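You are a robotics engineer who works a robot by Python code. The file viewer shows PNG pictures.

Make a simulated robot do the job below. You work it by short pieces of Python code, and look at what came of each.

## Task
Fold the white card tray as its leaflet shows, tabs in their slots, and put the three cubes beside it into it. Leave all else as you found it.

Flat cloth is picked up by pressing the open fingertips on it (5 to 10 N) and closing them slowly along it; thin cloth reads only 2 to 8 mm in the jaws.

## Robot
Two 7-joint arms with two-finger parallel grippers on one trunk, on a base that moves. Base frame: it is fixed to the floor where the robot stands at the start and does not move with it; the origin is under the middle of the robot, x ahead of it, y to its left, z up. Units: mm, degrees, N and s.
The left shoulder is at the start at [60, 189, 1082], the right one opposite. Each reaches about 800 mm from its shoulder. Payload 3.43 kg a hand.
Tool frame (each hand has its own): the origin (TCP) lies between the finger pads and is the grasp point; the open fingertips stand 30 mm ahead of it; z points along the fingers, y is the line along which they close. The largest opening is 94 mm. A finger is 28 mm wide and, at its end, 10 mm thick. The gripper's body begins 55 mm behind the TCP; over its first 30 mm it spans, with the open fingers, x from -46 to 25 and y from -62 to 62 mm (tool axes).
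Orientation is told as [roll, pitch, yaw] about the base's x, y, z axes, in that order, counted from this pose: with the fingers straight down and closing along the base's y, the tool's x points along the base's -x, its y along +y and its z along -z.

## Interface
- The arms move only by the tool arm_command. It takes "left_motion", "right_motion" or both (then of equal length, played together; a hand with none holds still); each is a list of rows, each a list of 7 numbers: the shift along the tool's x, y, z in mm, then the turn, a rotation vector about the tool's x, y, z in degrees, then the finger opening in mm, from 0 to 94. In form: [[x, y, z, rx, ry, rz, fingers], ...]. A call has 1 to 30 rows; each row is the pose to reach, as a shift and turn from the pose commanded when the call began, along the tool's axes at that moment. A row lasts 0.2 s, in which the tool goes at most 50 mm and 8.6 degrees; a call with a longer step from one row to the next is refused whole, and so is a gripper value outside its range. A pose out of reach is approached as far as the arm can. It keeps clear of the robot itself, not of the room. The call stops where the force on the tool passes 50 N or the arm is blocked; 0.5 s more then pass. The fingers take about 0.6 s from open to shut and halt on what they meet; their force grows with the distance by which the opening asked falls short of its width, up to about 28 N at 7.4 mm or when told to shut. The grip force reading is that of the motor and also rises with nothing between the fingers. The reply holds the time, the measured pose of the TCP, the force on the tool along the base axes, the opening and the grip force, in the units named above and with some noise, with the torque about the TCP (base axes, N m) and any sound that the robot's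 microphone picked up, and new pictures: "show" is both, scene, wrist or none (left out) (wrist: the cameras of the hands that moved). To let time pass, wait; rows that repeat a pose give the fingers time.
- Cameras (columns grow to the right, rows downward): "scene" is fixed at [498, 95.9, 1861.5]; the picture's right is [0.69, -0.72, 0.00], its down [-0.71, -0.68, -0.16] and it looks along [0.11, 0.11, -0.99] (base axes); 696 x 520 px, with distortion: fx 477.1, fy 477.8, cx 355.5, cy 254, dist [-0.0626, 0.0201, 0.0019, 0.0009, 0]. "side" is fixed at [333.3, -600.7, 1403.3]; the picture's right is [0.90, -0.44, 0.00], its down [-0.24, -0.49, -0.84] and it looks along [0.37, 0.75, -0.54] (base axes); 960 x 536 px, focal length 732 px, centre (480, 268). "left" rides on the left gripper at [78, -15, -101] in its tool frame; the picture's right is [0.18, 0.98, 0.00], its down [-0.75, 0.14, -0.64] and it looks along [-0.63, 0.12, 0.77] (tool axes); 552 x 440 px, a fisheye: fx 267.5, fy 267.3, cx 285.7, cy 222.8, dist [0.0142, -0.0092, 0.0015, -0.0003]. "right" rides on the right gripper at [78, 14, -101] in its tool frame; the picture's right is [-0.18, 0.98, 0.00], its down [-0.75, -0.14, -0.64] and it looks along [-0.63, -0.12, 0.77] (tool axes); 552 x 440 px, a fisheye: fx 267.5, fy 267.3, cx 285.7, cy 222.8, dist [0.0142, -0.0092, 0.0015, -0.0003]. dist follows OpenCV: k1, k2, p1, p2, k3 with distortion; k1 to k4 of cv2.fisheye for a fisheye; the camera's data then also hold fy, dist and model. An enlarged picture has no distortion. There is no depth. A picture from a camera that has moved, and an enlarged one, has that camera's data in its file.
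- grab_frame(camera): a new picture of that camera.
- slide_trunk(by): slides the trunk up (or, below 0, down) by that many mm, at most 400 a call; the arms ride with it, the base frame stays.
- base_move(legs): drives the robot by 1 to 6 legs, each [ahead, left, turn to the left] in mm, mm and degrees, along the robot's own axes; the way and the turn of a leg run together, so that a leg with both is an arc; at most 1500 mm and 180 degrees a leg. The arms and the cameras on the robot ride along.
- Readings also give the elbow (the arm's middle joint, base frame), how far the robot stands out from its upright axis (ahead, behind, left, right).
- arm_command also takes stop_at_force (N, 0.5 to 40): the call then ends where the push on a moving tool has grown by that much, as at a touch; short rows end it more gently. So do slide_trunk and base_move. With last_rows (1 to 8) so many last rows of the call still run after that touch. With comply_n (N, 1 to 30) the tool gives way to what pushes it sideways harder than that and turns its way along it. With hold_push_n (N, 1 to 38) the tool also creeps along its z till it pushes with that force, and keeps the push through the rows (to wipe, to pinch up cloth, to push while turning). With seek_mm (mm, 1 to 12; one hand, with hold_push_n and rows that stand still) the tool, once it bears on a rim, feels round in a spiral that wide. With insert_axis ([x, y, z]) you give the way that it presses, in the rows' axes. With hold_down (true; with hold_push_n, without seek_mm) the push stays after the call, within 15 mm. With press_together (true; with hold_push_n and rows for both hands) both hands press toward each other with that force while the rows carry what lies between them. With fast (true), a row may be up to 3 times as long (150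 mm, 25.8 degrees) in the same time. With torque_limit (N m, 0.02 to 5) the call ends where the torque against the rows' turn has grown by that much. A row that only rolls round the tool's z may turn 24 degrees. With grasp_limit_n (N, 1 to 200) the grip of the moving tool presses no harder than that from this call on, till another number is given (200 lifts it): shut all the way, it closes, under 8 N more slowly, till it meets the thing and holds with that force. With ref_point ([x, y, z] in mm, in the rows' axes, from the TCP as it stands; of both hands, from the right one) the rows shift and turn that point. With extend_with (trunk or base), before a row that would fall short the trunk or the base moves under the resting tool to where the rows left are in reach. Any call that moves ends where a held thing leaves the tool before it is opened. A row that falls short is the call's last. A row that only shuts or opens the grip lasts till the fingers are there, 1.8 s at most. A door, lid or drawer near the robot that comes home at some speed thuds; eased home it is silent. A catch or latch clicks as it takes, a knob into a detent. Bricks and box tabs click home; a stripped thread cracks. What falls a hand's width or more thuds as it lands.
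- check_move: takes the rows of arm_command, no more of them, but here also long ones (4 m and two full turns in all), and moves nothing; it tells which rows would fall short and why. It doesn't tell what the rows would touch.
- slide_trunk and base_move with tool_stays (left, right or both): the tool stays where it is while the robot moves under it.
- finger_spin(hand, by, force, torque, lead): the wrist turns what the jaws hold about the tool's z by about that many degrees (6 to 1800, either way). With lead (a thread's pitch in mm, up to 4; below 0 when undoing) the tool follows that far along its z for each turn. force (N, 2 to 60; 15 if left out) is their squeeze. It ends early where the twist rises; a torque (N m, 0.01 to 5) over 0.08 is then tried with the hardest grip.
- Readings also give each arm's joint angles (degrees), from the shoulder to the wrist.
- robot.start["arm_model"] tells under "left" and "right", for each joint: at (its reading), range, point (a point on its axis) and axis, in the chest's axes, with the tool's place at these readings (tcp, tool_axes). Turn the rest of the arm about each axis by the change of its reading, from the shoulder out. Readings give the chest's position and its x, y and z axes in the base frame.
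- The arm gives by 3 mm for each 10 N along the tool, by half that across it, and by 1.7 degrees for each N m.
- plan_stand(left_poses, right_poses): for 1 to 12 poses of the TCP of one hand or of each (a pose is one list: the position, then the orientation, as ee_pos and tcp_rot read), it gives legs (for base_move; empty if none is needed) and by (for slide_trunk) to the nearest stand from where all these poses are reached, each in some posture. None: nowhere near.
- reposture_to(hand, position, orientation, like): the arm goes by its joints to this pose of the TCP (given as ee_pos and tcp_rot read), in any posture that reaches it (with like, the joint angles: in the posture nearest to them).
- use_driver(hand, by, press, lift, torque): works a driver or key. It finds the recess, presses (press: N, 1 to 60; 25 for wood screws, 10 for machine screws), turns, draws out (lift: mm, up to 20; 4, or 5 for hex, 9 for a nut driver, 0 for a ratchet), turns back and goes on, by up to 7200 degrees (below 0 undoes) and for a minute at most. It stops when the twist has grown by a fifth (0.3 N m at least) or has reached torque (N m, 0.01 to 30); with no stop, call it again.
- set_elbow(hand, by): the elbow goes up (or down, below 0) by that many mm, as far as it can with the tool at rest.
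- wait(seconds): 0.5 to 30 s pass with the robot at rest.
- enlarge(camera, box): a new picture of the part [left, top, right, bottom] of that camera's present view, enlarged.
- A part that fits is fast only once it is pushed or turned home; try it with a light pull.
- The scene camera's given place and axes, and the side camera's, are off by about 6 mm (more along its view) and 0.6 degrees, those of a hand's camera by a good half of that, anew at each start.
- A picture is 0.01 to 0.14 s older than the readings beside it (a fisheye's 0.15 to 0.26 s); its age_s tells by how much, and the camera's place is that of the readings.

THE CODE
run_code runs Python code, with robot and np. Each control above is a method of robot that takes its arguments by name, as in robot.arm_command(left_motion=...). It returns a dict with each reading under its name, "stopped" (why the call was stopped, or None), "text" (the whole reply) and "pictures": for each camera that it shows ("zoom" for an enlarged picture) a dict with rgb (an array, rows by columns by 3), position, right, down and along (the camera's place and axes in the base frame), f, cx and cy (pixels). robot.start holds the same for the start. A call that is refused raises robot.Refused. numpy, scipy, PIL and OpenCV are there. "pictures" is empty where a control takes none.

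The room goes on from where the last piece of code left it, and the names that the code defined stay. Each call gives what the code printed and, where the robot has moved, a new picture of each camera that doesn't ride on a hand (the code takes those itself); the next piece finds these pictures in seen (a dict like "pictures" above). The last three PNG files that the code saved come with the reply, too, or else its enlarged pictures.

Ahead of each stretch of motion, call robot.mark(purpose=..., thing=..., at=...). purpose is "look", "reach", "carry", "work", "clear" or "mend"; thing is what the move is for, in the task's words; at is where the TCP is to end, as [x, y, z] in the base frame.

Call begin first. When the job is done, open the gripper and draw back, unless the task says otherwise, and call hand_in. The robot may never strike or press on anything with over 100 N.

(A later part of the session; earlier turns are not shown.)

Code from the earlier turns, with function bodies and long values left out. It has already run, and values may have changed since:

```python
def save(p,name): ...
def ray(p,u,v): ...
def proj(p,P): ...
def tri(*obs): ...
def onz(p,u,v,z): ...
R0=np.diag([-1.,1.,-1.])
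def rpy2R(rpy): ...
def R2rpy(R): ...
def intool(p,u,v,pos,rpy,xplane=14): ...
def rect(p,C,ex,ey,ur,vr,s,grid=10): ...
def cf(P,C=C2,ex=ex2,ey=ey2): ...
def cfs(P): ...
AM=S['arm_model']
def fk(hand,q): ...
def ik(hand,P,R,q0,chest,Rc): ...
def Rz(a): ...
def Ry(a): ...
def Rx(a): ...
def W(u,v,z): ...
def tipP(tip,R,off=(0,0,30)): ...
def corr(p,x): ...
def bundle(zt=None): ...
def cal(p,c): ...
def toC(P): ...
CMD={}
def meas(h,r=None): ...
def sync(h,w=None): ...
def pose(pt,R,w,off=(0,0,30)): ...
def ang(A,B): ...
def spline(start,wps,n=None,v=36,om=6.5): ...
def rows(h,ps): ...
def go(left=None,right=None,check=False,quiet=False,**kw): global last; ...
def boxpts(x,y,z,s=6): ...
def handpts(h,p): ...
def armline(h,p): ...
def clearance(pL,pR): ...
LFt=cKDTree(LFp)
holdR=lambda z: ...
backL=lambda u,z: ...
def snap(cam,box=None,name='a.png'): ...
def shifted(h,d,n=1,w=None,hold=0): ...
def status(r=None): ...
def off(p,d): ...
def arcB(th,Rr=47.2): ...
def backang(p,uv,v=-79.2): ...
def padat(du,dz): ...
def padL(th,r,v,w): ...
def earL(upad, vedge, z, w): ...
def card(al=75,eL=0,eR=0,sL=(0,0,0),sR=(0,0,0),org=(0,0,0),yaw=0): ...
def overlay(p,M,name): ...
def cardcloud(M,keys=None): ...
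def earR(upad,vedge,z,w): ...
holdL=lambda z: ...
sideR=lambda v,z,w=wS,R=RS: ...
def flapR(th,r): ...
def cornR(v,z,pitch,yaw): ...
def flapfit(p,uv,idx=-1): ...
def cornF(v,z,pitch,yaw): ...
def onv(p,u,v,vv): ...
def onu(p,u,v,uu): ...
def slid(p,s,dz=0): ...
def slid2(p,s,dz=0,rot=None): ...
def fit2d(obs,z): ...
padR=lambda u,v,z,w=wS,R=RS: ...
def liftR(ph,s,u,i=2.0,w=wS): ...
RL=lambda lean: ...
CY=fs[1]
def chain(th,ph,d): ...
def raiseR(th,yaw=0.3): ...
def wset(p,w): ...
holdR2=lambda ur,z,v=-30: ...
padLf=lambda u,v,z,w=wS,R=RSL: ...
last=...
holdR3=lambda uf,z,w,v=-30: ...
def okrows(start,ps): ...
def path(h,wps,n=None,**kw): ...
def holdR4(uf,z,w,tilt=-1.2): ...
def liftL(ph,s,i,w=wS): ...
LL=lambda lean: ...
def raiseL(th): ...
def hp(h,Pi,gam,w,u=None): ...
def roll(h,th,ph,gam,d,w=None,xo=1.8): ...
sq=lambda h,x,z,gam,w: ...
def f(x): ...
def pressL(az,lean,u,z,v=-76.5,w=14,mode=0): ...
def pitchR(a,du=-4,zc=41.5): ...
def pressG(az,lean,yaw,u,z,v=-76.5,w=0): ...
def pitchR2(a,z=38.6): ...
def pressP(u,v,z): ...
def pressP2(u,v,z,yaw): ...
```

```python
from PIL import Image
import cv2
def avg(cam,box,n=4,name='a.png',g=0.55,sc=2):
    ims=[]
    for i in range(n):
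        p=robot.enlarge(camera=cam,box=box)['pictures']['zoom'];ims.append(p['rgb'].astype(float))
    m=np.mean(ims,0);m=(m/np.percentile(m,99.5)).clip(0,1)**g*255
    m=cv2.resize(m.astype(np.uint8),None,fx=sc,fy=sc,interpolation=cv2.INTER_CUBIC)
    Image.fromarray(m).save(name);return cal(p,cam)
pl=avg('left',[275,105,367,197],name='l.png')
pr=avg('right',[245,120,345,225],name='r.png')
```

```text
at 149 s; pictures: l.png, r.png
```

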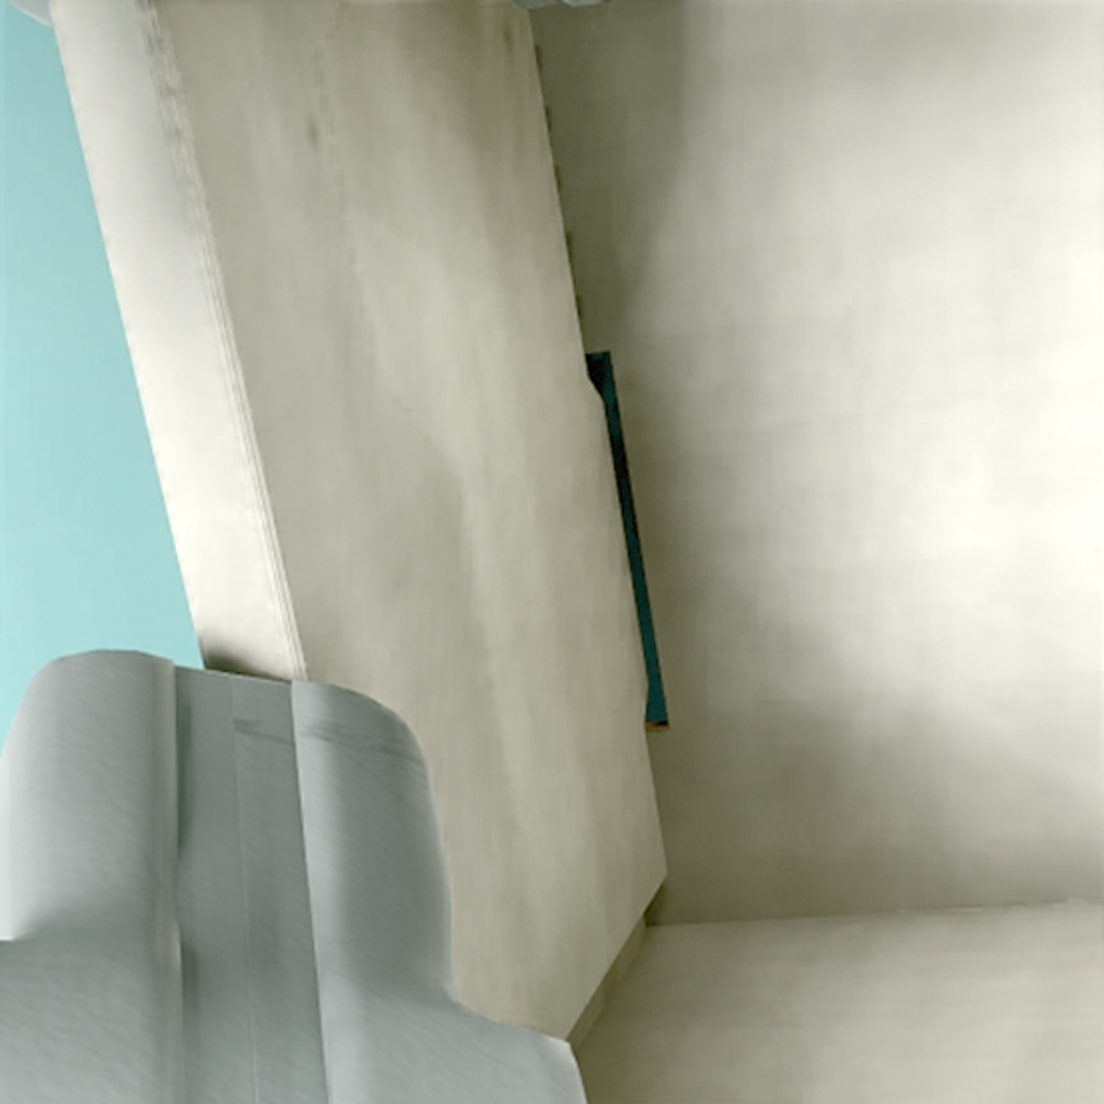

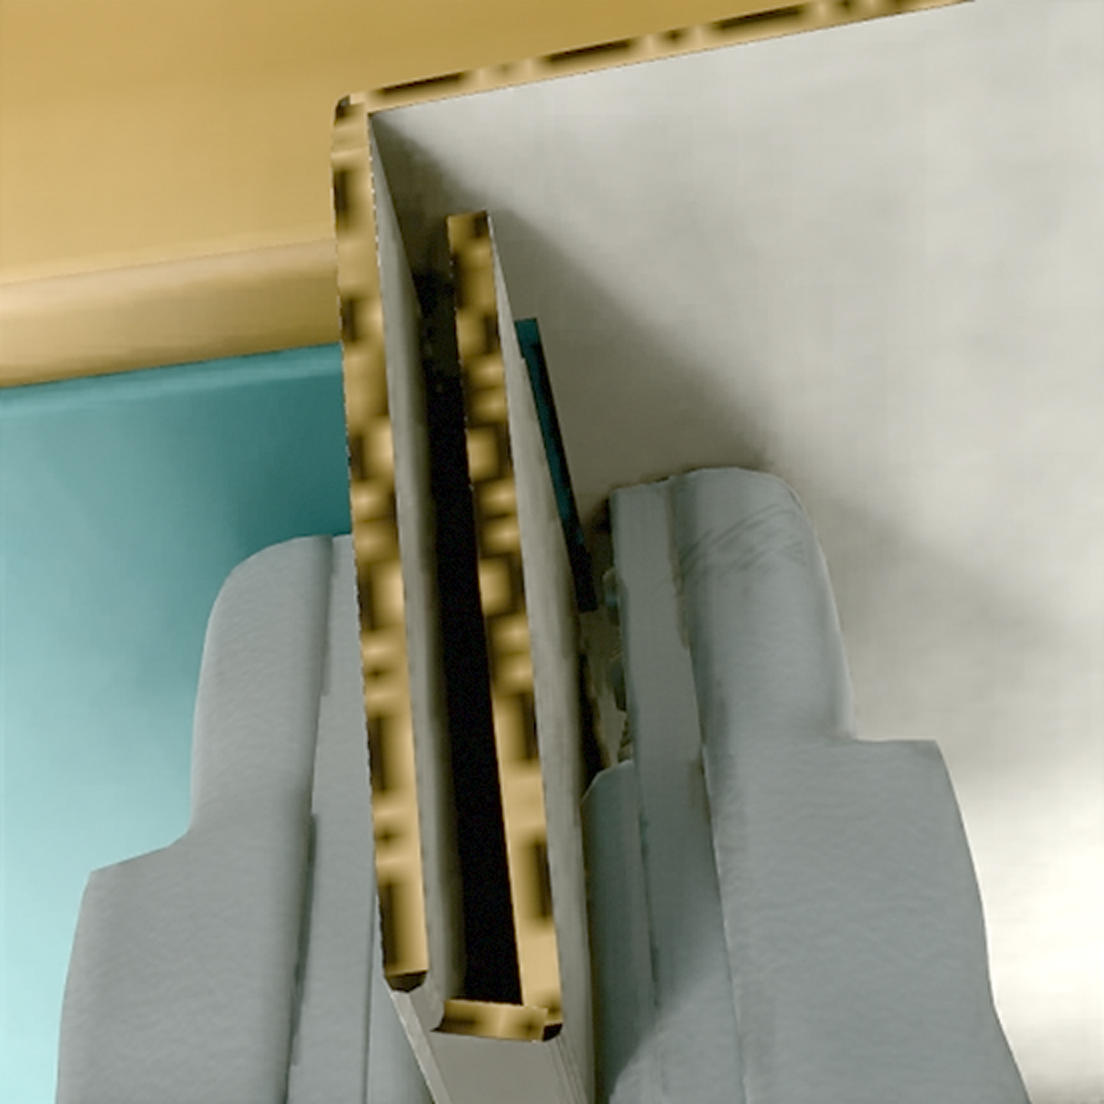

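```python
def rayC(p,x,y,sc=2):
    o,d=ray(p,(x+.5)/sc-.5,(y+.5)/sc-.5);return toC(o),Rz(-CY)@d
def atz(p,x,y,z,sc=2):
    o,d=rayC(p,x,y,sc);return o+d*(z-o[2])/d[2]
np.set_printoptions(precision=2,suppress=True)
print('left cam',rayC(pl,609,352)[0],'right cam',rayC(pr,609,352)[0])
for nm,p,pts in [('L slot',pl,[(609,352),(668,730)]),('L tab tip',pl,[(602,403),(647,690)]),('L plain',pl,[(528,15),(588,378),(642,712),(665,873)]),
                 ('R slot',pr,[(537,319),(597,610)]),('R tab',pr,[(525,360)]),('R plain',pr,[(487,210),(448,216)]),('R wall',pr,[(370,112)])]:
    for q in pts:
        print(nm,q,[atz(p,*q,z) for z in (-1,0,1,2,3)])
```

```text
left cam [-19.63 -12.13 173.57] right cam [-138.94  -68.09   99.02]
L slot (609, 352) [array([ 15.28, -73.18,  -1.  ]), array([ 15.08, -72.83,   0.  ]), array([ 14.88, -72.48,   1.  ]), array([ 14.68, -72.13,   2.  ]), array([ 14.48, -71.78,   3.  ])]
L slot (668, 730) [array([ 39.61, -73.03,  -1.  ]), array([ 39.27, -72.68,   0.  ]), array([ 38.93, -72.33,   1.  ]), array([ 38.59, -71.98,   2.  ]), array([ 38.25, -71.63,   3.  ])]
L tab tip (602, 403) [array([ 18.26, -74.11,  -1.  ]), array([ 18.04, -73.76,   0.  ]), array([ 17.82, -73.4 ,   1.  ]), array([ 17.6 , -73.05,   2.  ]), array([ 17.39, -72.69,   3.  ])]
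L tab tip (647, 690) [array([ 36.8 , -74.03,  -1.  ]), array([ 36.47, -73.68,   0.  ]), array([ 36.15, -73.32,   1.  ]), array([ 35.83, -72.97,   2.  ]), array([ 35.5 , -72.61,   3.  ])]
L plain (528, 15) [array([ -4.37, -75.01,  -1.  ]), array([ -4.46, -74.65,   0.  ]), array([ -4.54, -74.29,   1.  ]), array([ -4.63, -73.93,   2.  ]), array([ -4.72, -73.57,   3.  ])]
L plain (588, 378) [array([ 16.63, -74.76,  -1.  ]), array([ 16.43, -74.41,   0.  ]), array([ 16.22, -74.05,   1.  ]), array([ 16.01, -73.69,   2.  ]), array([ 15.8 , -73.33,   3.  ])]
L plain (642, 712) [array([ 38.24, -74.59,  -1.  ]), array([ 37.91, -74.24,   0.  ]), array([ 37.58, -73.88,   1.  ]), array([ 37.25, -73.52,   2.  ]), array([ 36.92, -73.16,   3.  ])]
L plain (665, 873) [array([ 49.56, -74.72,  -1.  ]), array([ 49.16, -74.36,   0.  ]), array([ 48.76, -74.  ,   1.  ]), array([ 48.37, -73.64,   2.  ]), array([ 47.97, -73.28,   3.  ])]
R slot (537, 319) [array([-37.07, -73.95,  -1.  ]), array([-38.09, -73.89,   0.  ]), array([-39.11, -73.83,   1.  ]), array([-40.13, -73.77,   2.  ]), array([-41.15, -73.72,   3.  ])]
R slot (597, 610) [array([-12.53, -73.74,  -1.  ]), array([-13.79, -73.68,   0.  ]), array([-15.05, -73.63,   1.  ]), array([-16.32, -73.57,   2.  ]), array([-17.58, -73.51,   3.  ])]
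R tab (525, 360) [array([-34.28, -74.99,  -1.  ]), array([-35.33, -74.92,   0.  ]), array([-36.37, -74.85,   1.  ]), array([-37.42, -74.78,   2.  ]), array([-38.47, -74.71,   3.  ])]
R plain (487, 210) [array([-44.96, -75.35,  -1.  ]), array([-45.9 , -75.28,   0.  ]), array([-46.84, -75.2 ,   1.  ]), array([-47.78, -75.13,   2.  ]), array([-48.72, -75.06,   3.  ])]
R plain (448, 216) [array([-45.02, -77.3 ,  -1.  ]), array([-45.96, -77.21,   0.  ]), array([-46.9 , -77.12,   1.  ]), array([-47.84, -77.02,   2.  ]), array([-48.78, -76.93,   3.  ])]
R wall (370, 112) [array([-52.19, -79.83,  -1.  ]), array([-53.06, -79.71,   0.  ]), array([-53.93, -79.59,   1.  ]), array([-54.79, -79.48,   2.  ]), array([-55.66, -79.36,   3.  ])]
at 149 s; pictures: none, as the robot has not moved
```

```python
robot.mark(purpose='work',thing='white card tray: right flap tabs into their slots',at=CMD['right'][0].tolist())
go(right=[wset(CMD['right'],13.5)]*4,grasp_limit_n=200)
pl=avg('left',[275,105,367,197],name='l.png')
pr=avg('right',[245,120,345,225],name='r.png')
```

```text
left tip [ 30.53 -82.37  52.03] rpy [-25.6   -0.3  -26.22] Fmean [1.08, -0.5, 23.7] T [-0.17, -0.01, -0.01] w 0.0 21.8 meas-cmd [ 1.31 -1.64  8.74]
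right tip [-17.63 -76.61   7.97] rpy [  0.2  -22.    -0.02] Fmean [1.05, -1.27, 2.43] T [-0.0, 0.03, 0.02] w 13.4 0.1 meas-cmd [-0.46 -1.22  0.5 ]
stopped: None ['time_s: 149.8', 'heard: click, click']
at 150 s; pictures: scene, side, l.png, r.png
```

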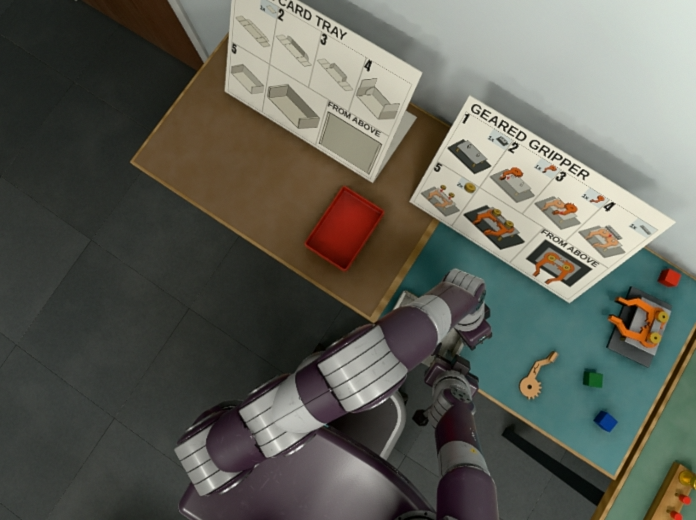

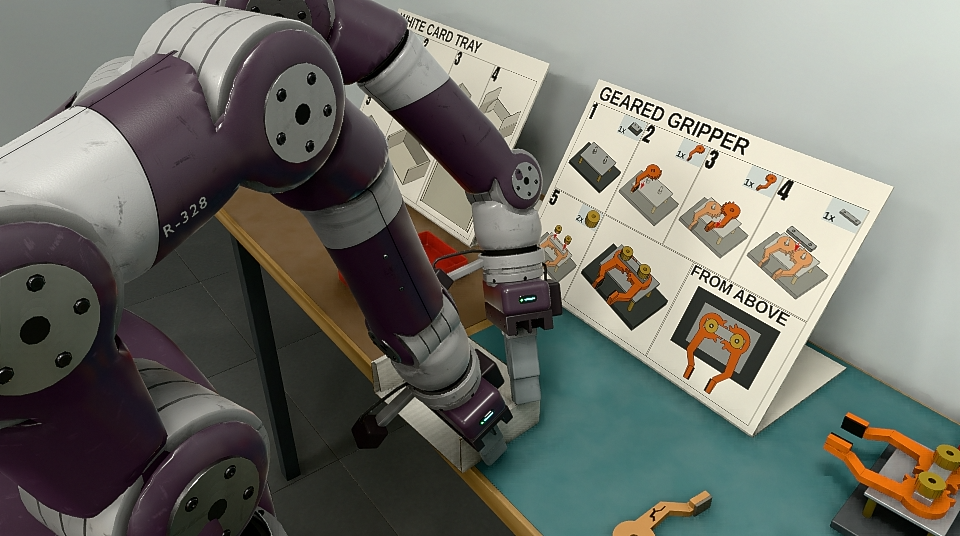

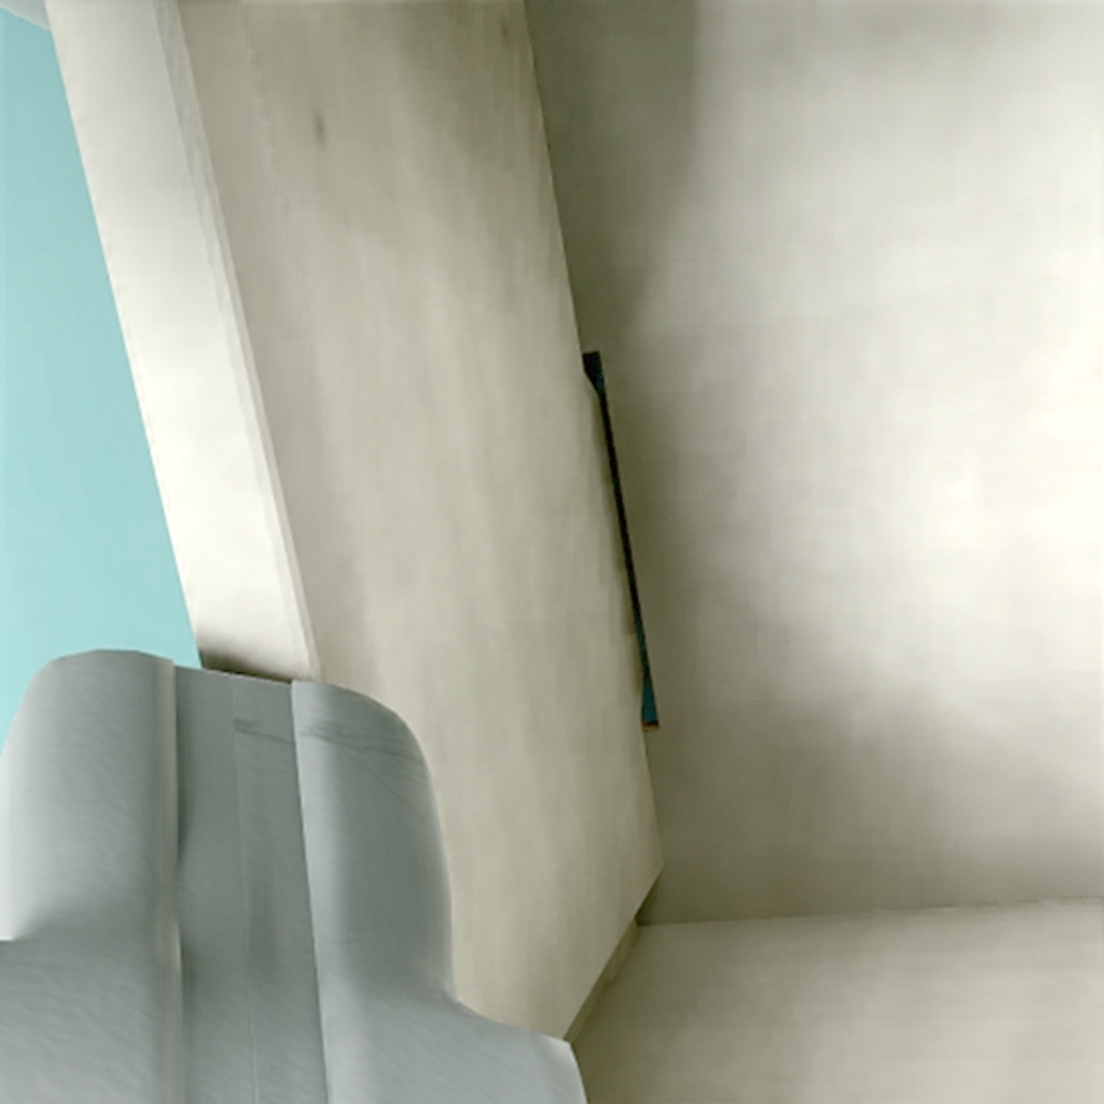

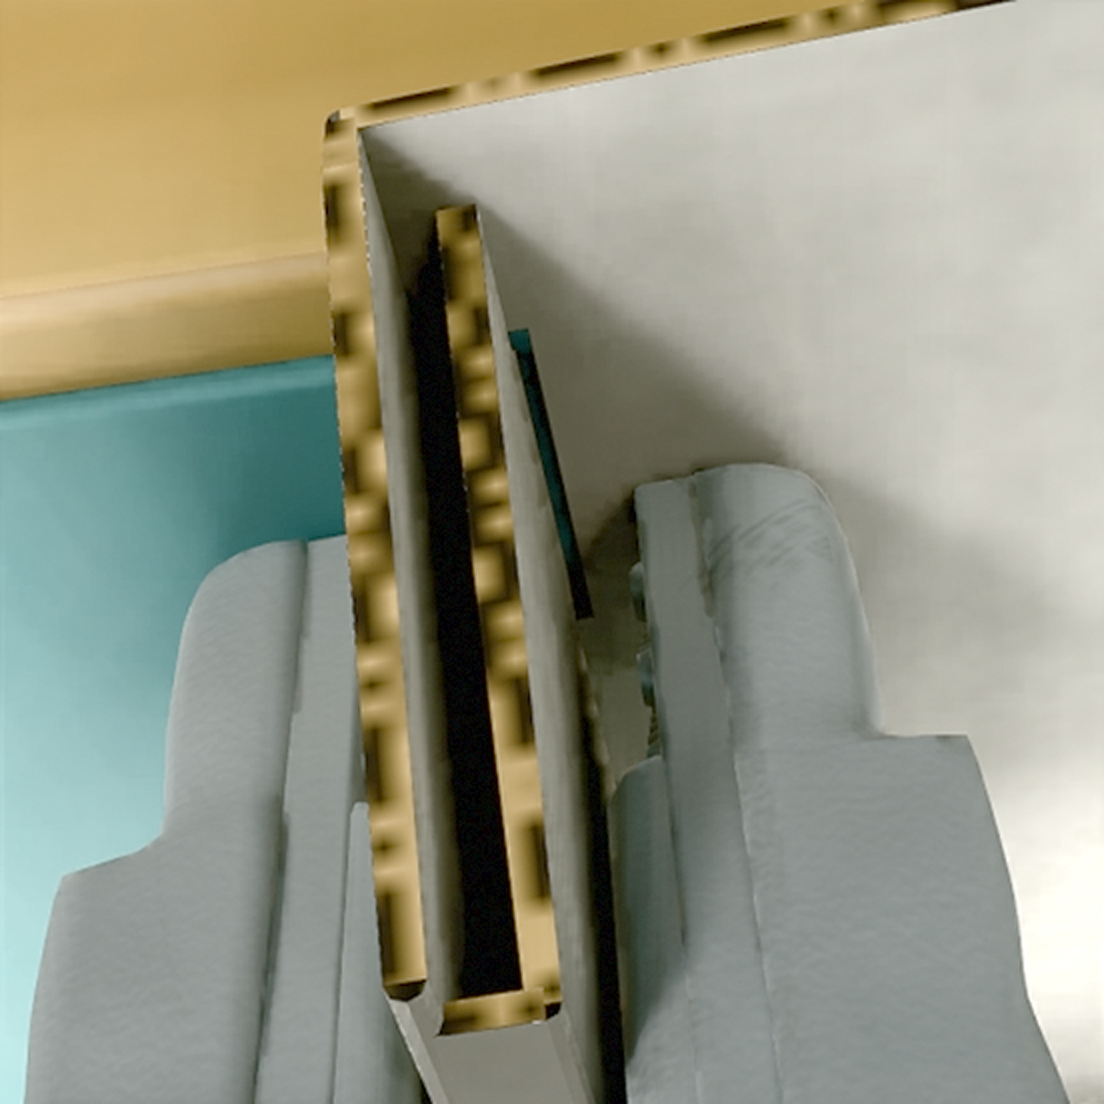

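```python
Image.fromarray(robot.start['pictures']['scene']['rgb']).resize((1392,1040),Image.LANCZOS).save('start.png')
zs1=avg('scene',[540,340,672,440],name='zs1.png',g=0.8,sc=2)
zs2=avg('scene',[580,230,696,380],name='zs2.png',g=0.8,sc=2)
print(zs1['rgb'].shape,zs2['rgb'].shape)
print(last['text'])
```

```text
(517, 696, 3) (517, 696, 3)
time_s: 149.8
left_ee_pos: [639.9, -83.0, 880.3]
left_tcp_rot: [-25.6, -0.3, -12.2]
left_wrist_force: [0.7, -0.5, 23.4]
left_mean force: [1.17, -0.22, 23.7]
left_torque: [-0.16, -0.05, -0.01]
left_grip_width: 0.0
left_grasp_force: 21.8
left_joint angles: [-27.4, 58.1, -14.1, 96.5, 37.5, 45.2, -27.0]
left_elbow: [462.1, 52.6, 1253.9]
right_ee_pos: [578.3, -104.6, 837.0]
right_tcp_rot: [0.2, -22.0, 14.0]
right_wrist_force: [-0.5, -1.5, 3.0]
right_mean force: [1.33, -0.98, 2.43]
right_torque: [-0.01, 0.03, 0.02]
right_grip_width: 13.4
right_grasp_force: 0.1
right_joint angles: [-17.8, -17.2, 82.7, 92.0, -77.9, 6.7, 94.4]
right_elbow: [386.7, -191.9, 1265.3]
right joints allow a turn about the tool's z of: [80.0, -350.0]
trunk travel left (down, up): [-651.0, 339.0]
robot x, y, heading: [190.9, -83.5, 14.0]
stands out: [520.0, 263.0, 277.0, 271.0]
chest position: [189.5, -84.9, 1077.6]
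chest axes: [[0.9703, 0.2418, 0.0004], [-0.2418, 0.9703, 0.0002], [-0.0003, -0.0003, 1.0]]
heard: click, click
at 150 s; pictures: start.png, zs1.png, zs2.png
```

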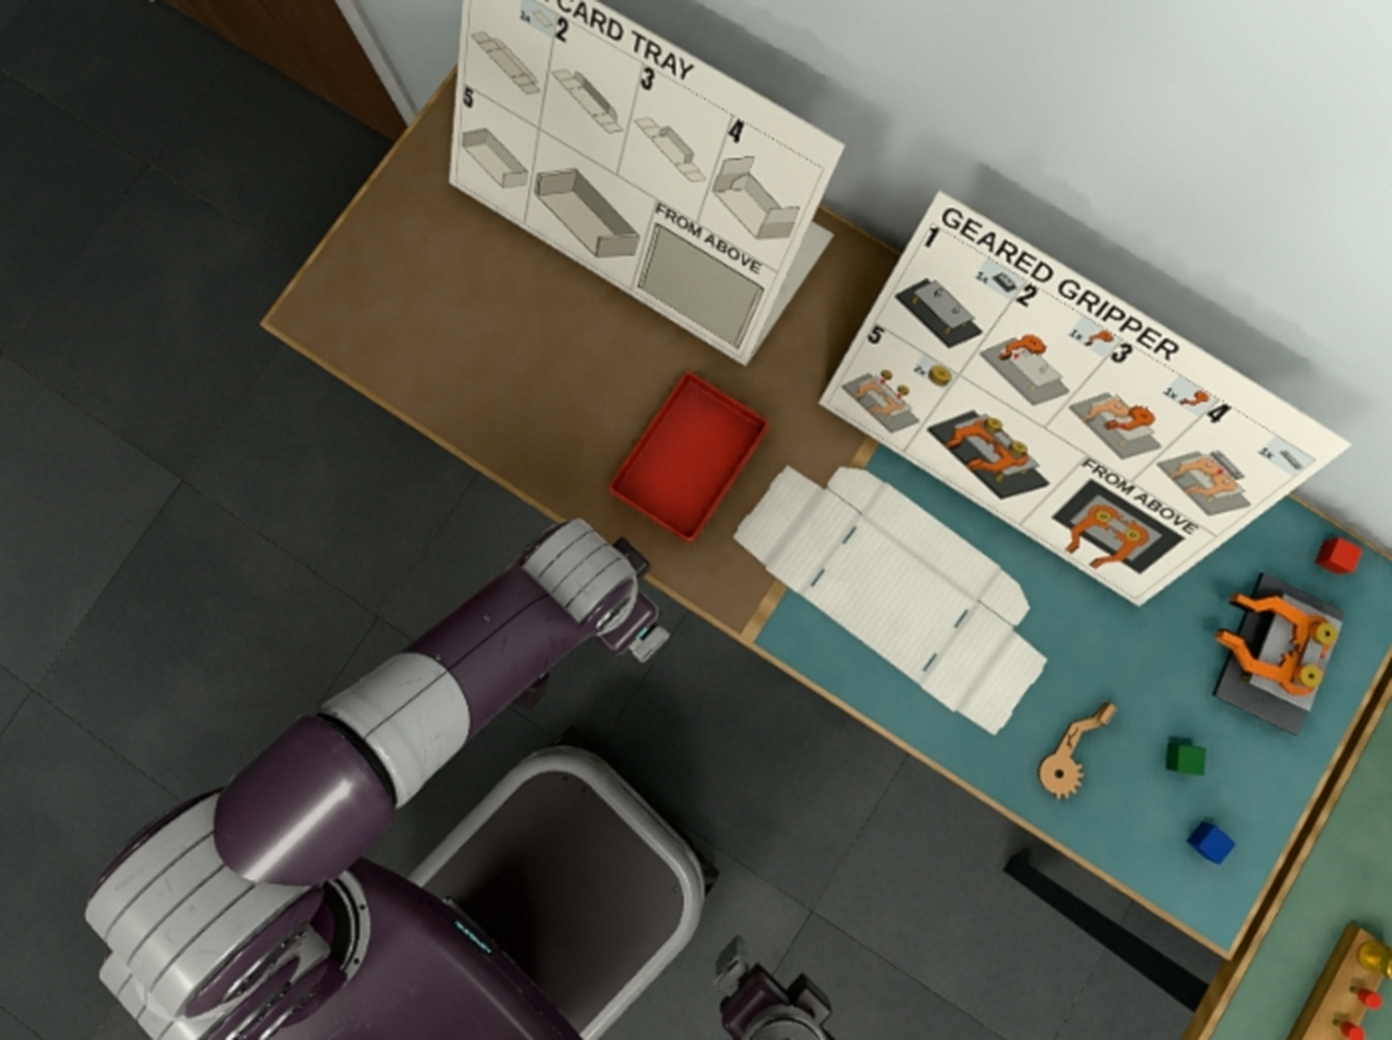

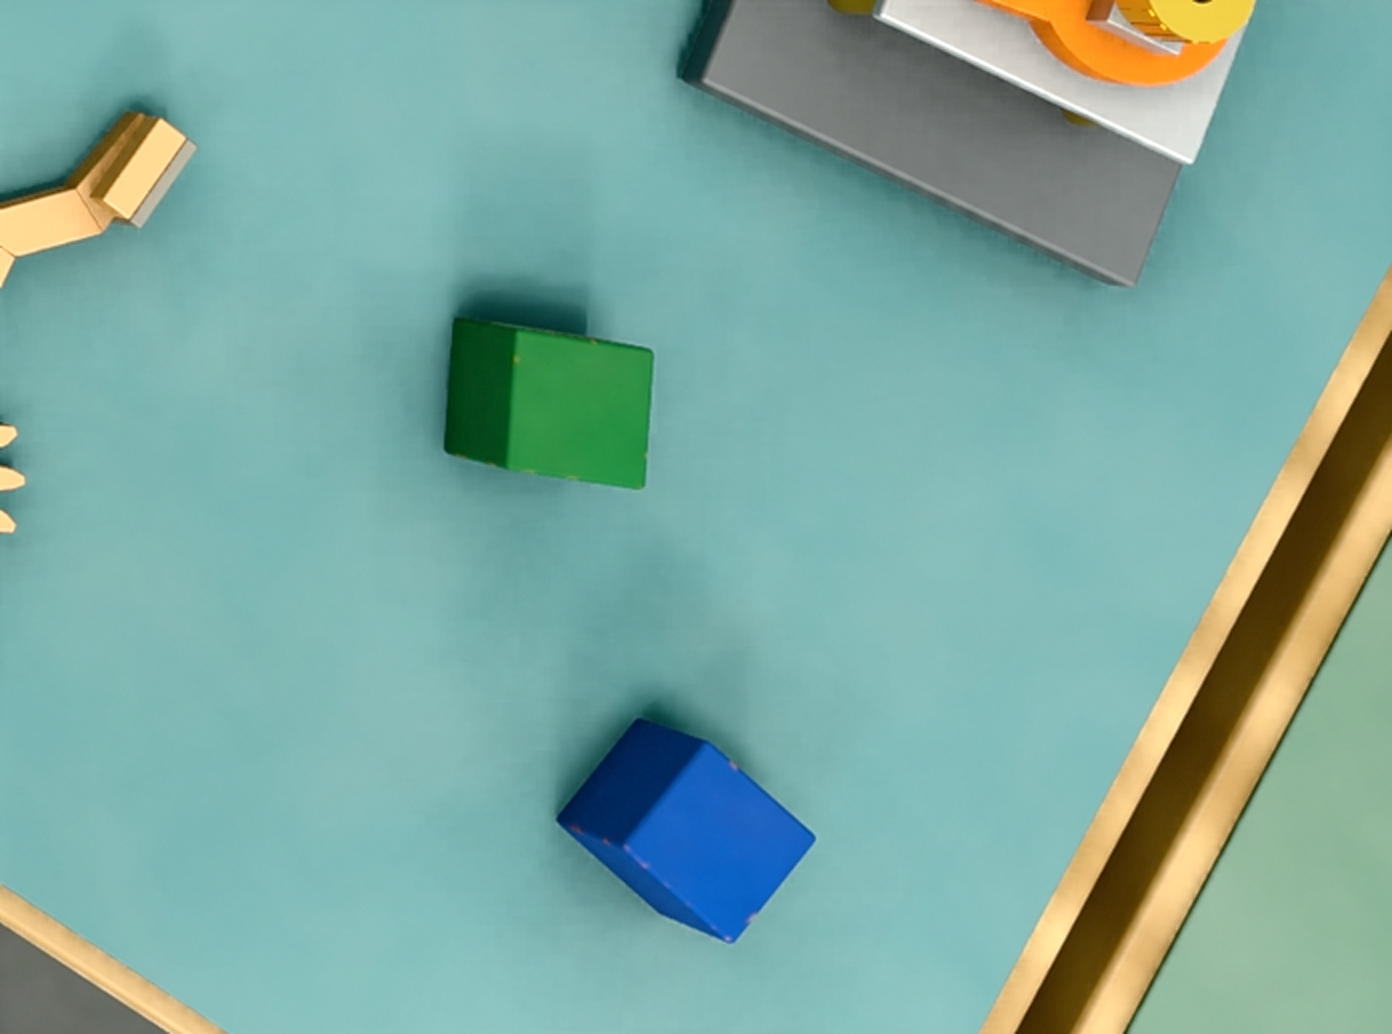

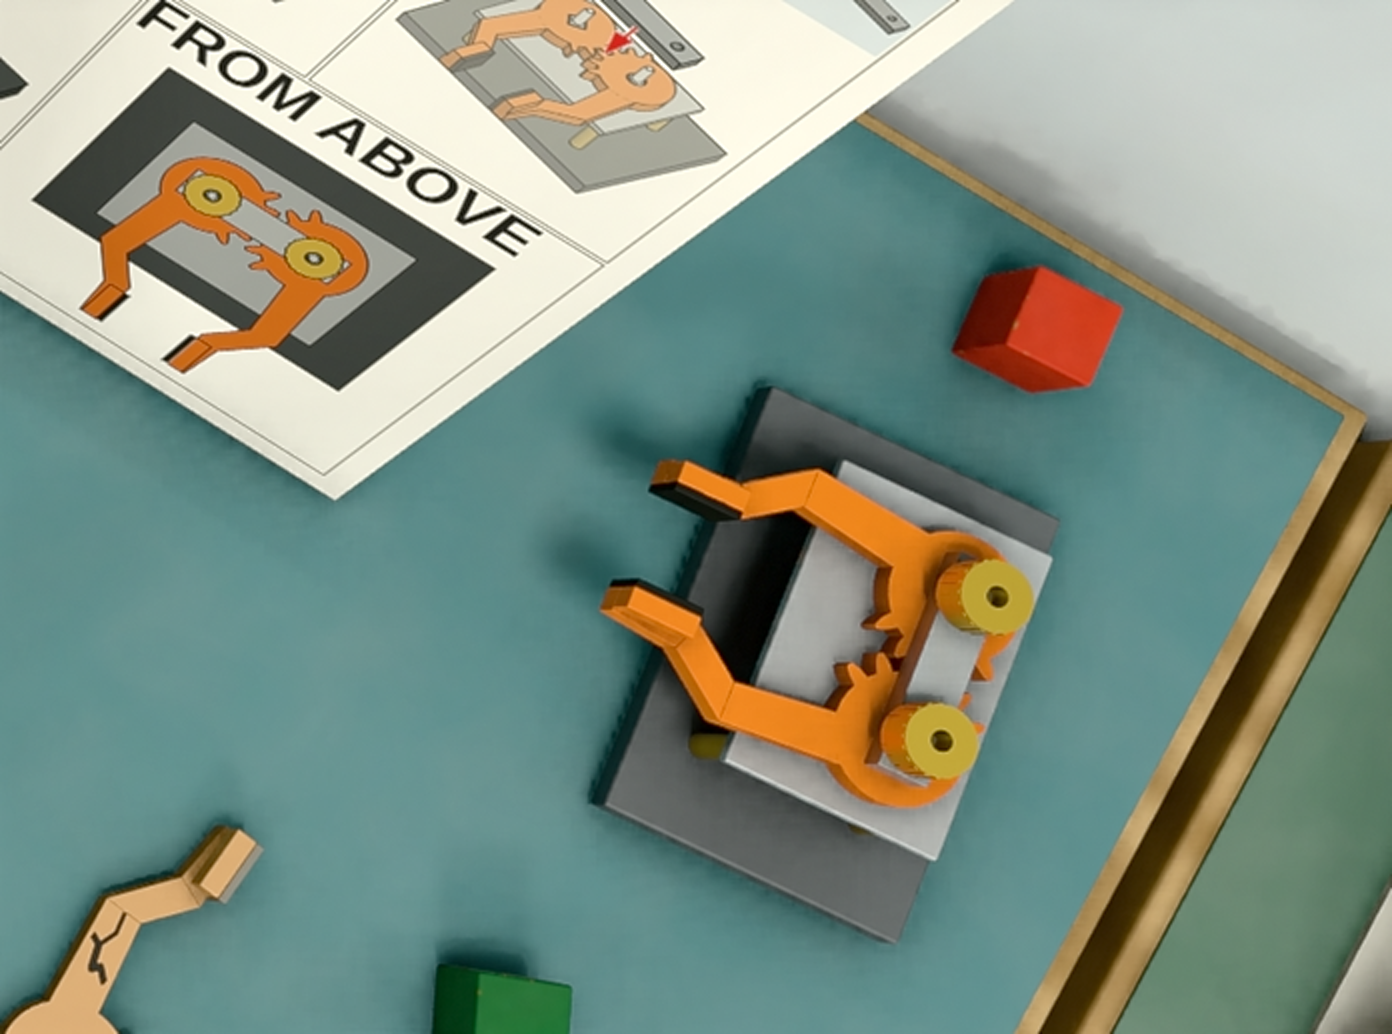

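```python
def atzB(p,x,y,z,sc=2):
    return onz(p,(x+.5)/sc-.5,(y+.5)/sc-.5,z)
ZT=800.0
cubes={}
for nm,p,pts in [('green',zs1,[(516,329),(655,348),(645,490),(507,469)]),('blue',zs1,[(707,739),(817,837),(733,944),(624,846)]),('red',zs2,[(1040,265),(1124,308),(1088,387),(1004,344)])]:
    Q=np.array([atzB(p,*q,ZT+30) for q in pts]);c=Q.mean(0)
    e=[Q[(i+1)%4]-Q[i] for i in range(4)]
    ang=[np.degrees(np.arctan2(x[1],x[0])) for x in e]
    a=np.degrees(np.angle(np.mean(np.exp(4j*np.radians(ang)))))/4
    cubes[nm]=(c,a);print(nm,c,[round(np.linalg.norm(x),1) for x in e],np.round(ang,1),round(a,1))
print('green bottom',atzB(zs1,455,316,ZT),atzB(zs1,516,329,ZT+30),atzB(zs1,444,452,ZT),atzB(zs1,507,469,ZT+30))
print('red bottom',atzB(zs2,951,352,ZT),atzB(zs2,1004,344,ZT+30))
print('table back edge',atzB(zs2,868,112,ZT),atzB(zs2,1366,415,ZT),'right edge',atzB(zs2,1035,1030,ZT))
print('model base',[atzB(zs2,*q,ZT+8) for q in [(772,388),(1060,520),(895,941),(603,805)]])
print('model knobs',[atzB(zs2,*q,ZT+70) for q in [(997,596),(941,740)]])
print('leaflet corner',atzB(zs2,336,499,ZT))
print('lever',atzB(zs2,240,828,ZT+15))
zd=avg('side',[740,160,960,536],name='zd.png',g=0.9,sc=1)
zl=avg('right',[0,190,170,420],name='zl.png',g=0.7,sc=2)
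print(LFt.data.min(0),LFt.data.max(0))
```

```text
green [ 767.91 -354.26  830.  ] [np.float64(29.3), np.float64(29.4), np.float64(29.0), np.float64(29.0)] [ -53.9 -144.8  125.3   35.8] 35.6
blue [ 720.27 -430.85  830.  ] [np.float64(28.9), np.float64(28.7), np.float64(28.7), np.float64(28.6)] [ -88.8 -178.2   91.     2.3] 1.6
red [1058.35 -340.2   830.  ] [np.float64(29.2), np.float64(29.2), np.float64(29.1), np.float64(29.2)] [ -74.7 -165.3  105.4   14.9] 15.0
green bottom [ 772.09 -335.11  800.  ] [ 771.15 -333.96  830.  ] [ 748.28 -351.76  800.  ] [ 747.66 -350.91  830.  ]
red bottom [1041.97 -331.25  800.  ] [1040.36 -329.9   830.  ]
table back edge [1086.28 -261.04  800.  ] [1120.28 -443.01  800.  ] right edge [ 888.62 -486.47  800.  ]
model base [array([ 987.9 , -293.06,  808.  ]), array([1019.13, -387.84,  808.  ]), array([ 876.57, -432.67,  808.  ]), array([ 845.16, -338.26,  808.  ])]
model knobs [array([ 956.7 , -359.84,  870.  ]), array([ 910.69, -374.49,  870.  ])]
leaflet corner [ 863.86 -215.56  800.  ]
lever [ 757.04 -256.36  815.  ]
[ 785.37 -212.96  804.74] [1009.05  227.31 1067.7 ]
at 150 s; pictures: zd.png, zl.png
```

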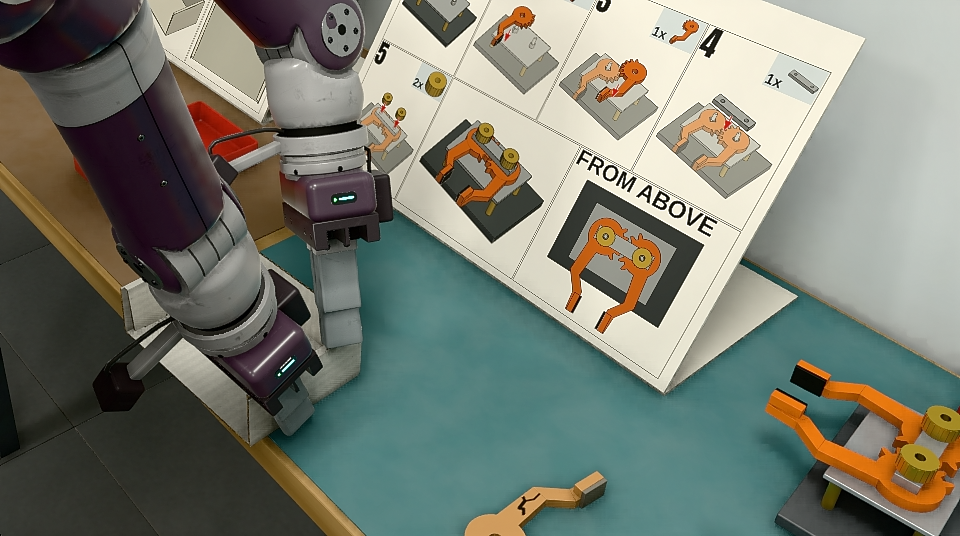

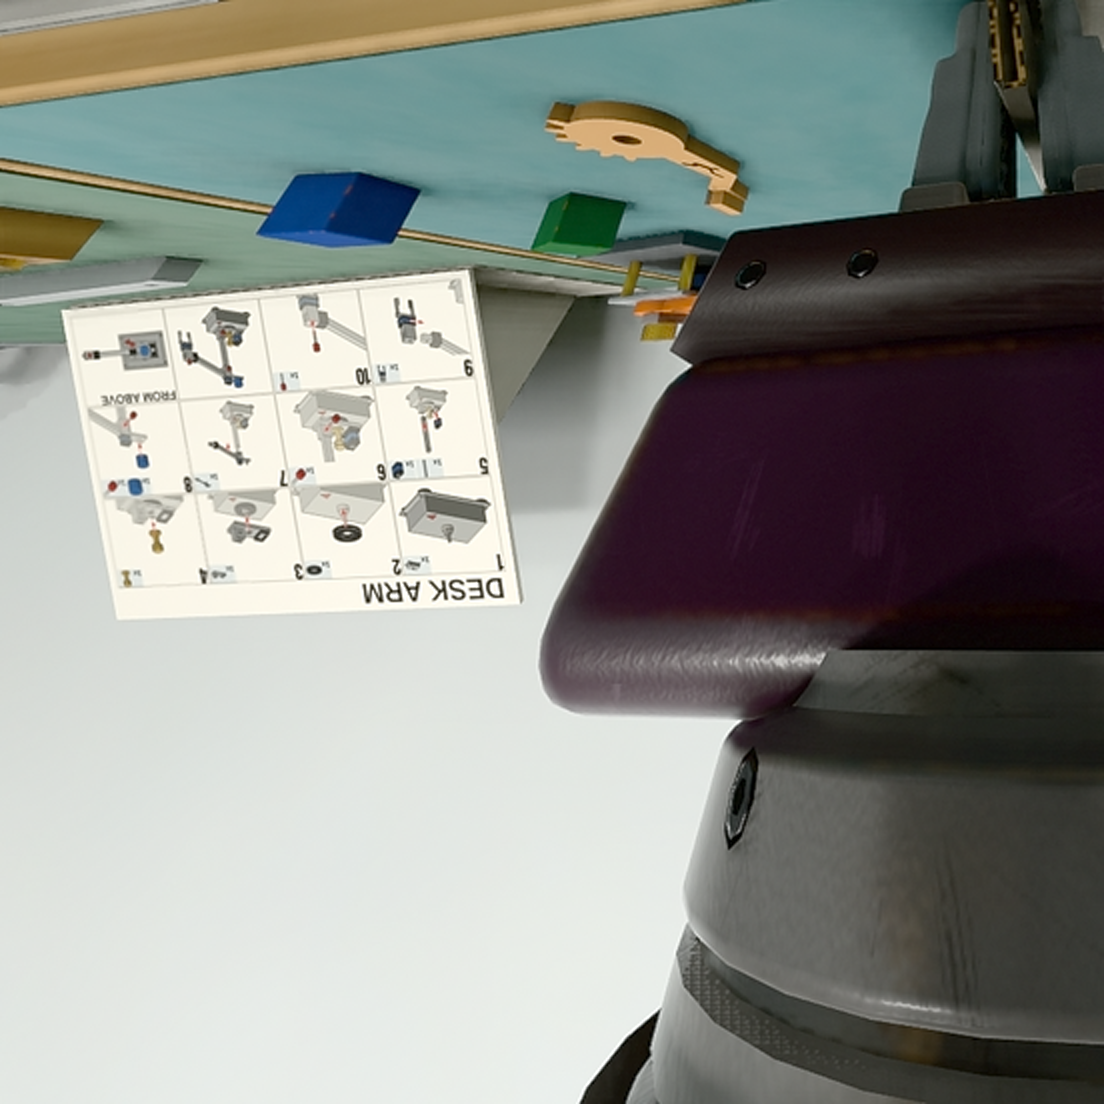

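```python
m=AM['right'];print(np.array(m['point']),m['range'],m['tcp'],m['at'])
q=np.array(last['right_joint angles']);p,r,pts=fk('right',q);print(pts,p)
print([np.linalg.norm(pts[i+1]-pts[i]) for i in range(6)],np.linalg.norm(p-pts[5]))
def poseB(pt,yaw,pitch,w,off=(0,0,30),roll=0):
    R=Rz(yaw)@Ry(-pitch)@Rx(roll)@R0;return (np.array(pt,float)-R@np.array(off,float),R,w)
def L6(p): return list(map(float,np.r_[p[0],R2rpy(p[1])]))
for pit in (10,15,20,25):
    pr_=poseB((1059,-341,815),15,pit,50,(0,0,18))
    print(pit,robot.plan_stand(right_poses=[L6(pr_)])['text'])
print(robot.start['text'][:1500] if 'text' in robot.start else robot.start.keys())
```

```text
[[  58.8 -188.9  -99.5]
 [  58.6 -188.9    0.5]
 [  61.3 -188.6  159.2]
 [ 153.6 -180.   292.7]
 [ 223.2 -173.4  231. ]
 [ 305.7 -165.7   66.7]
 [ 305.8 -165.7   -3.3]] [[-129.0, 129.0], [-18.0, 155.0], [-26.0, 95.0], [2.0, 147.0], [-164.0, 164.0], [-115.0, 55.0], [-172.0, 172.0]] [306.0, -165.7, -138.3] [-5.37, 1.04, 21.49, 130.78, -0.01, 26.67, 5.38]
[[  58.8  -188.9   -99.5 ]
 [  58.6  -188.92    0.5 ]
 [  13.74 -203.23  152.08]
 [ 164.99 -154.75  186.57]
 [ 227.07 -134.77  119.92]
 [ 294.35 -113.21  -49.98]
 [ 320.69 -113.16 -114.84]] [ 371.49 -113.07 -239.92]
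[np.float64(100.0001999998), np.float64(158.7232497147157), np.float64(162.52845904640822), np.float64(93.24489262152646), np.float64(184.01095076108922), np.float64(70.00007142853497)] 205.00021945214502
10 legs: [[225.0, -150.0, 0.0]]
by: 0.0
15 legs: [[225.0, -150.0, 0.0]]
by: 0.0
20 legs: [[225.0, -75.0, 0.0]]
by: 0.0
25 legs: [[225.0, -75.0, 0.0]]
by: 0.0
time_s: 0.0
left_ee_pos: [465.1, 189.9, 1022.8]
left_tcp_rot: [-0.1, 0.2, 0.0]
left_wrist_force: [0.2, 0.4, -0.1]
left_torque: [0.02, 0.05, 0.02]
left_grip_width: 93.9
left_grasp_force: 0.1
left_joint angles: [0.2, 24.3, 0.5, 100.6, 0.0, 54.7, -0.2]
left_elbow: [221.2, 188.6, 1354.7]
right_ee_pos: [308.6, -165.9, 941.6]
right_tcp_rot: [0.0, 0.1, 0.0]
right_wrist_force: [0.0, -0.2, -0.3]
right_torque: [0.02, 0.04, -0.02]
right_grip_width: 93.8
right_grasp_force: 0.1
right_joint angles: [-5.4, 1.0, 21.5, 130.8, 0.0, 26.7, 5.4]
right_elbow: [152.9, -181.6, 1373.5]
trunk travel left (down, up): [-654.0, 336.0]
robot x, y, heading: [-0.2, 2.1, -0.1]
stands out: [511.0, 230.0, 255.0, 260.0]
chest position: [0.7, 0.4, 1081.2]
chest axes: [[1.0, 0.0, -0.0013], [0.0, 1.0, -0.0001], [0.0013, 0.0001, 1.0]]
at 150 s; pictures: scene, side
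```

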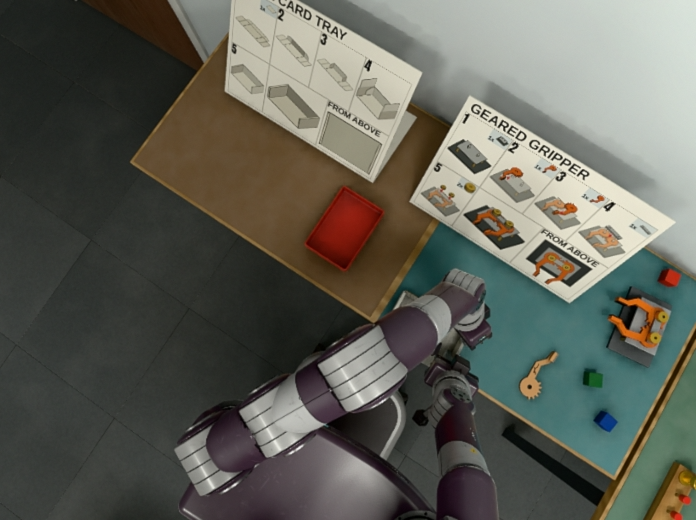

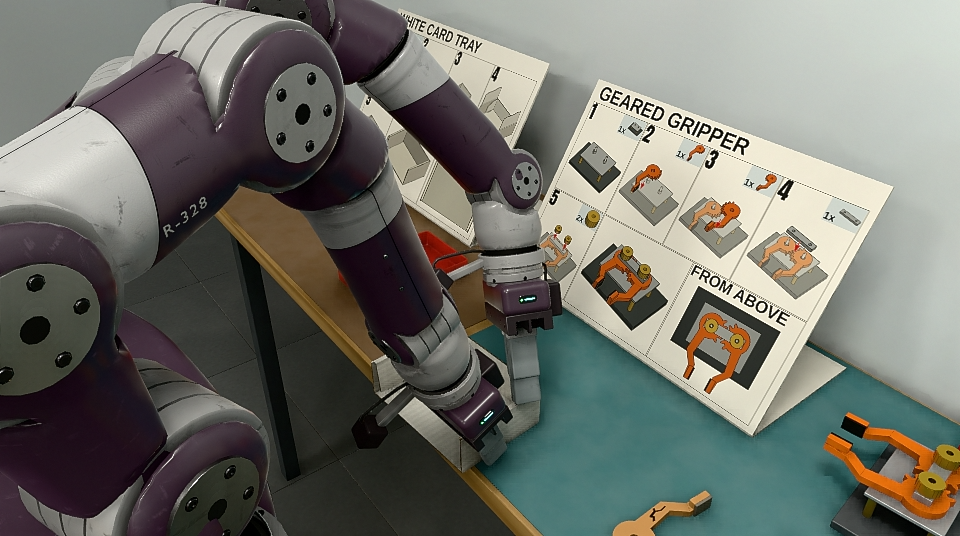

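```python
z1=avg('scene',[170,290,480,520],name='z1.png',g=0.6,sc=2)
z2=avg('side',[0,236,400,536],name='z2.png',g=0.6,sc=1)
z3=avg('side',[800,330,960,536],name='z3.png',g=0.9,sc=1)
```

```text
at 150 s; pictures: z1.png, z2.png, z3.png
```

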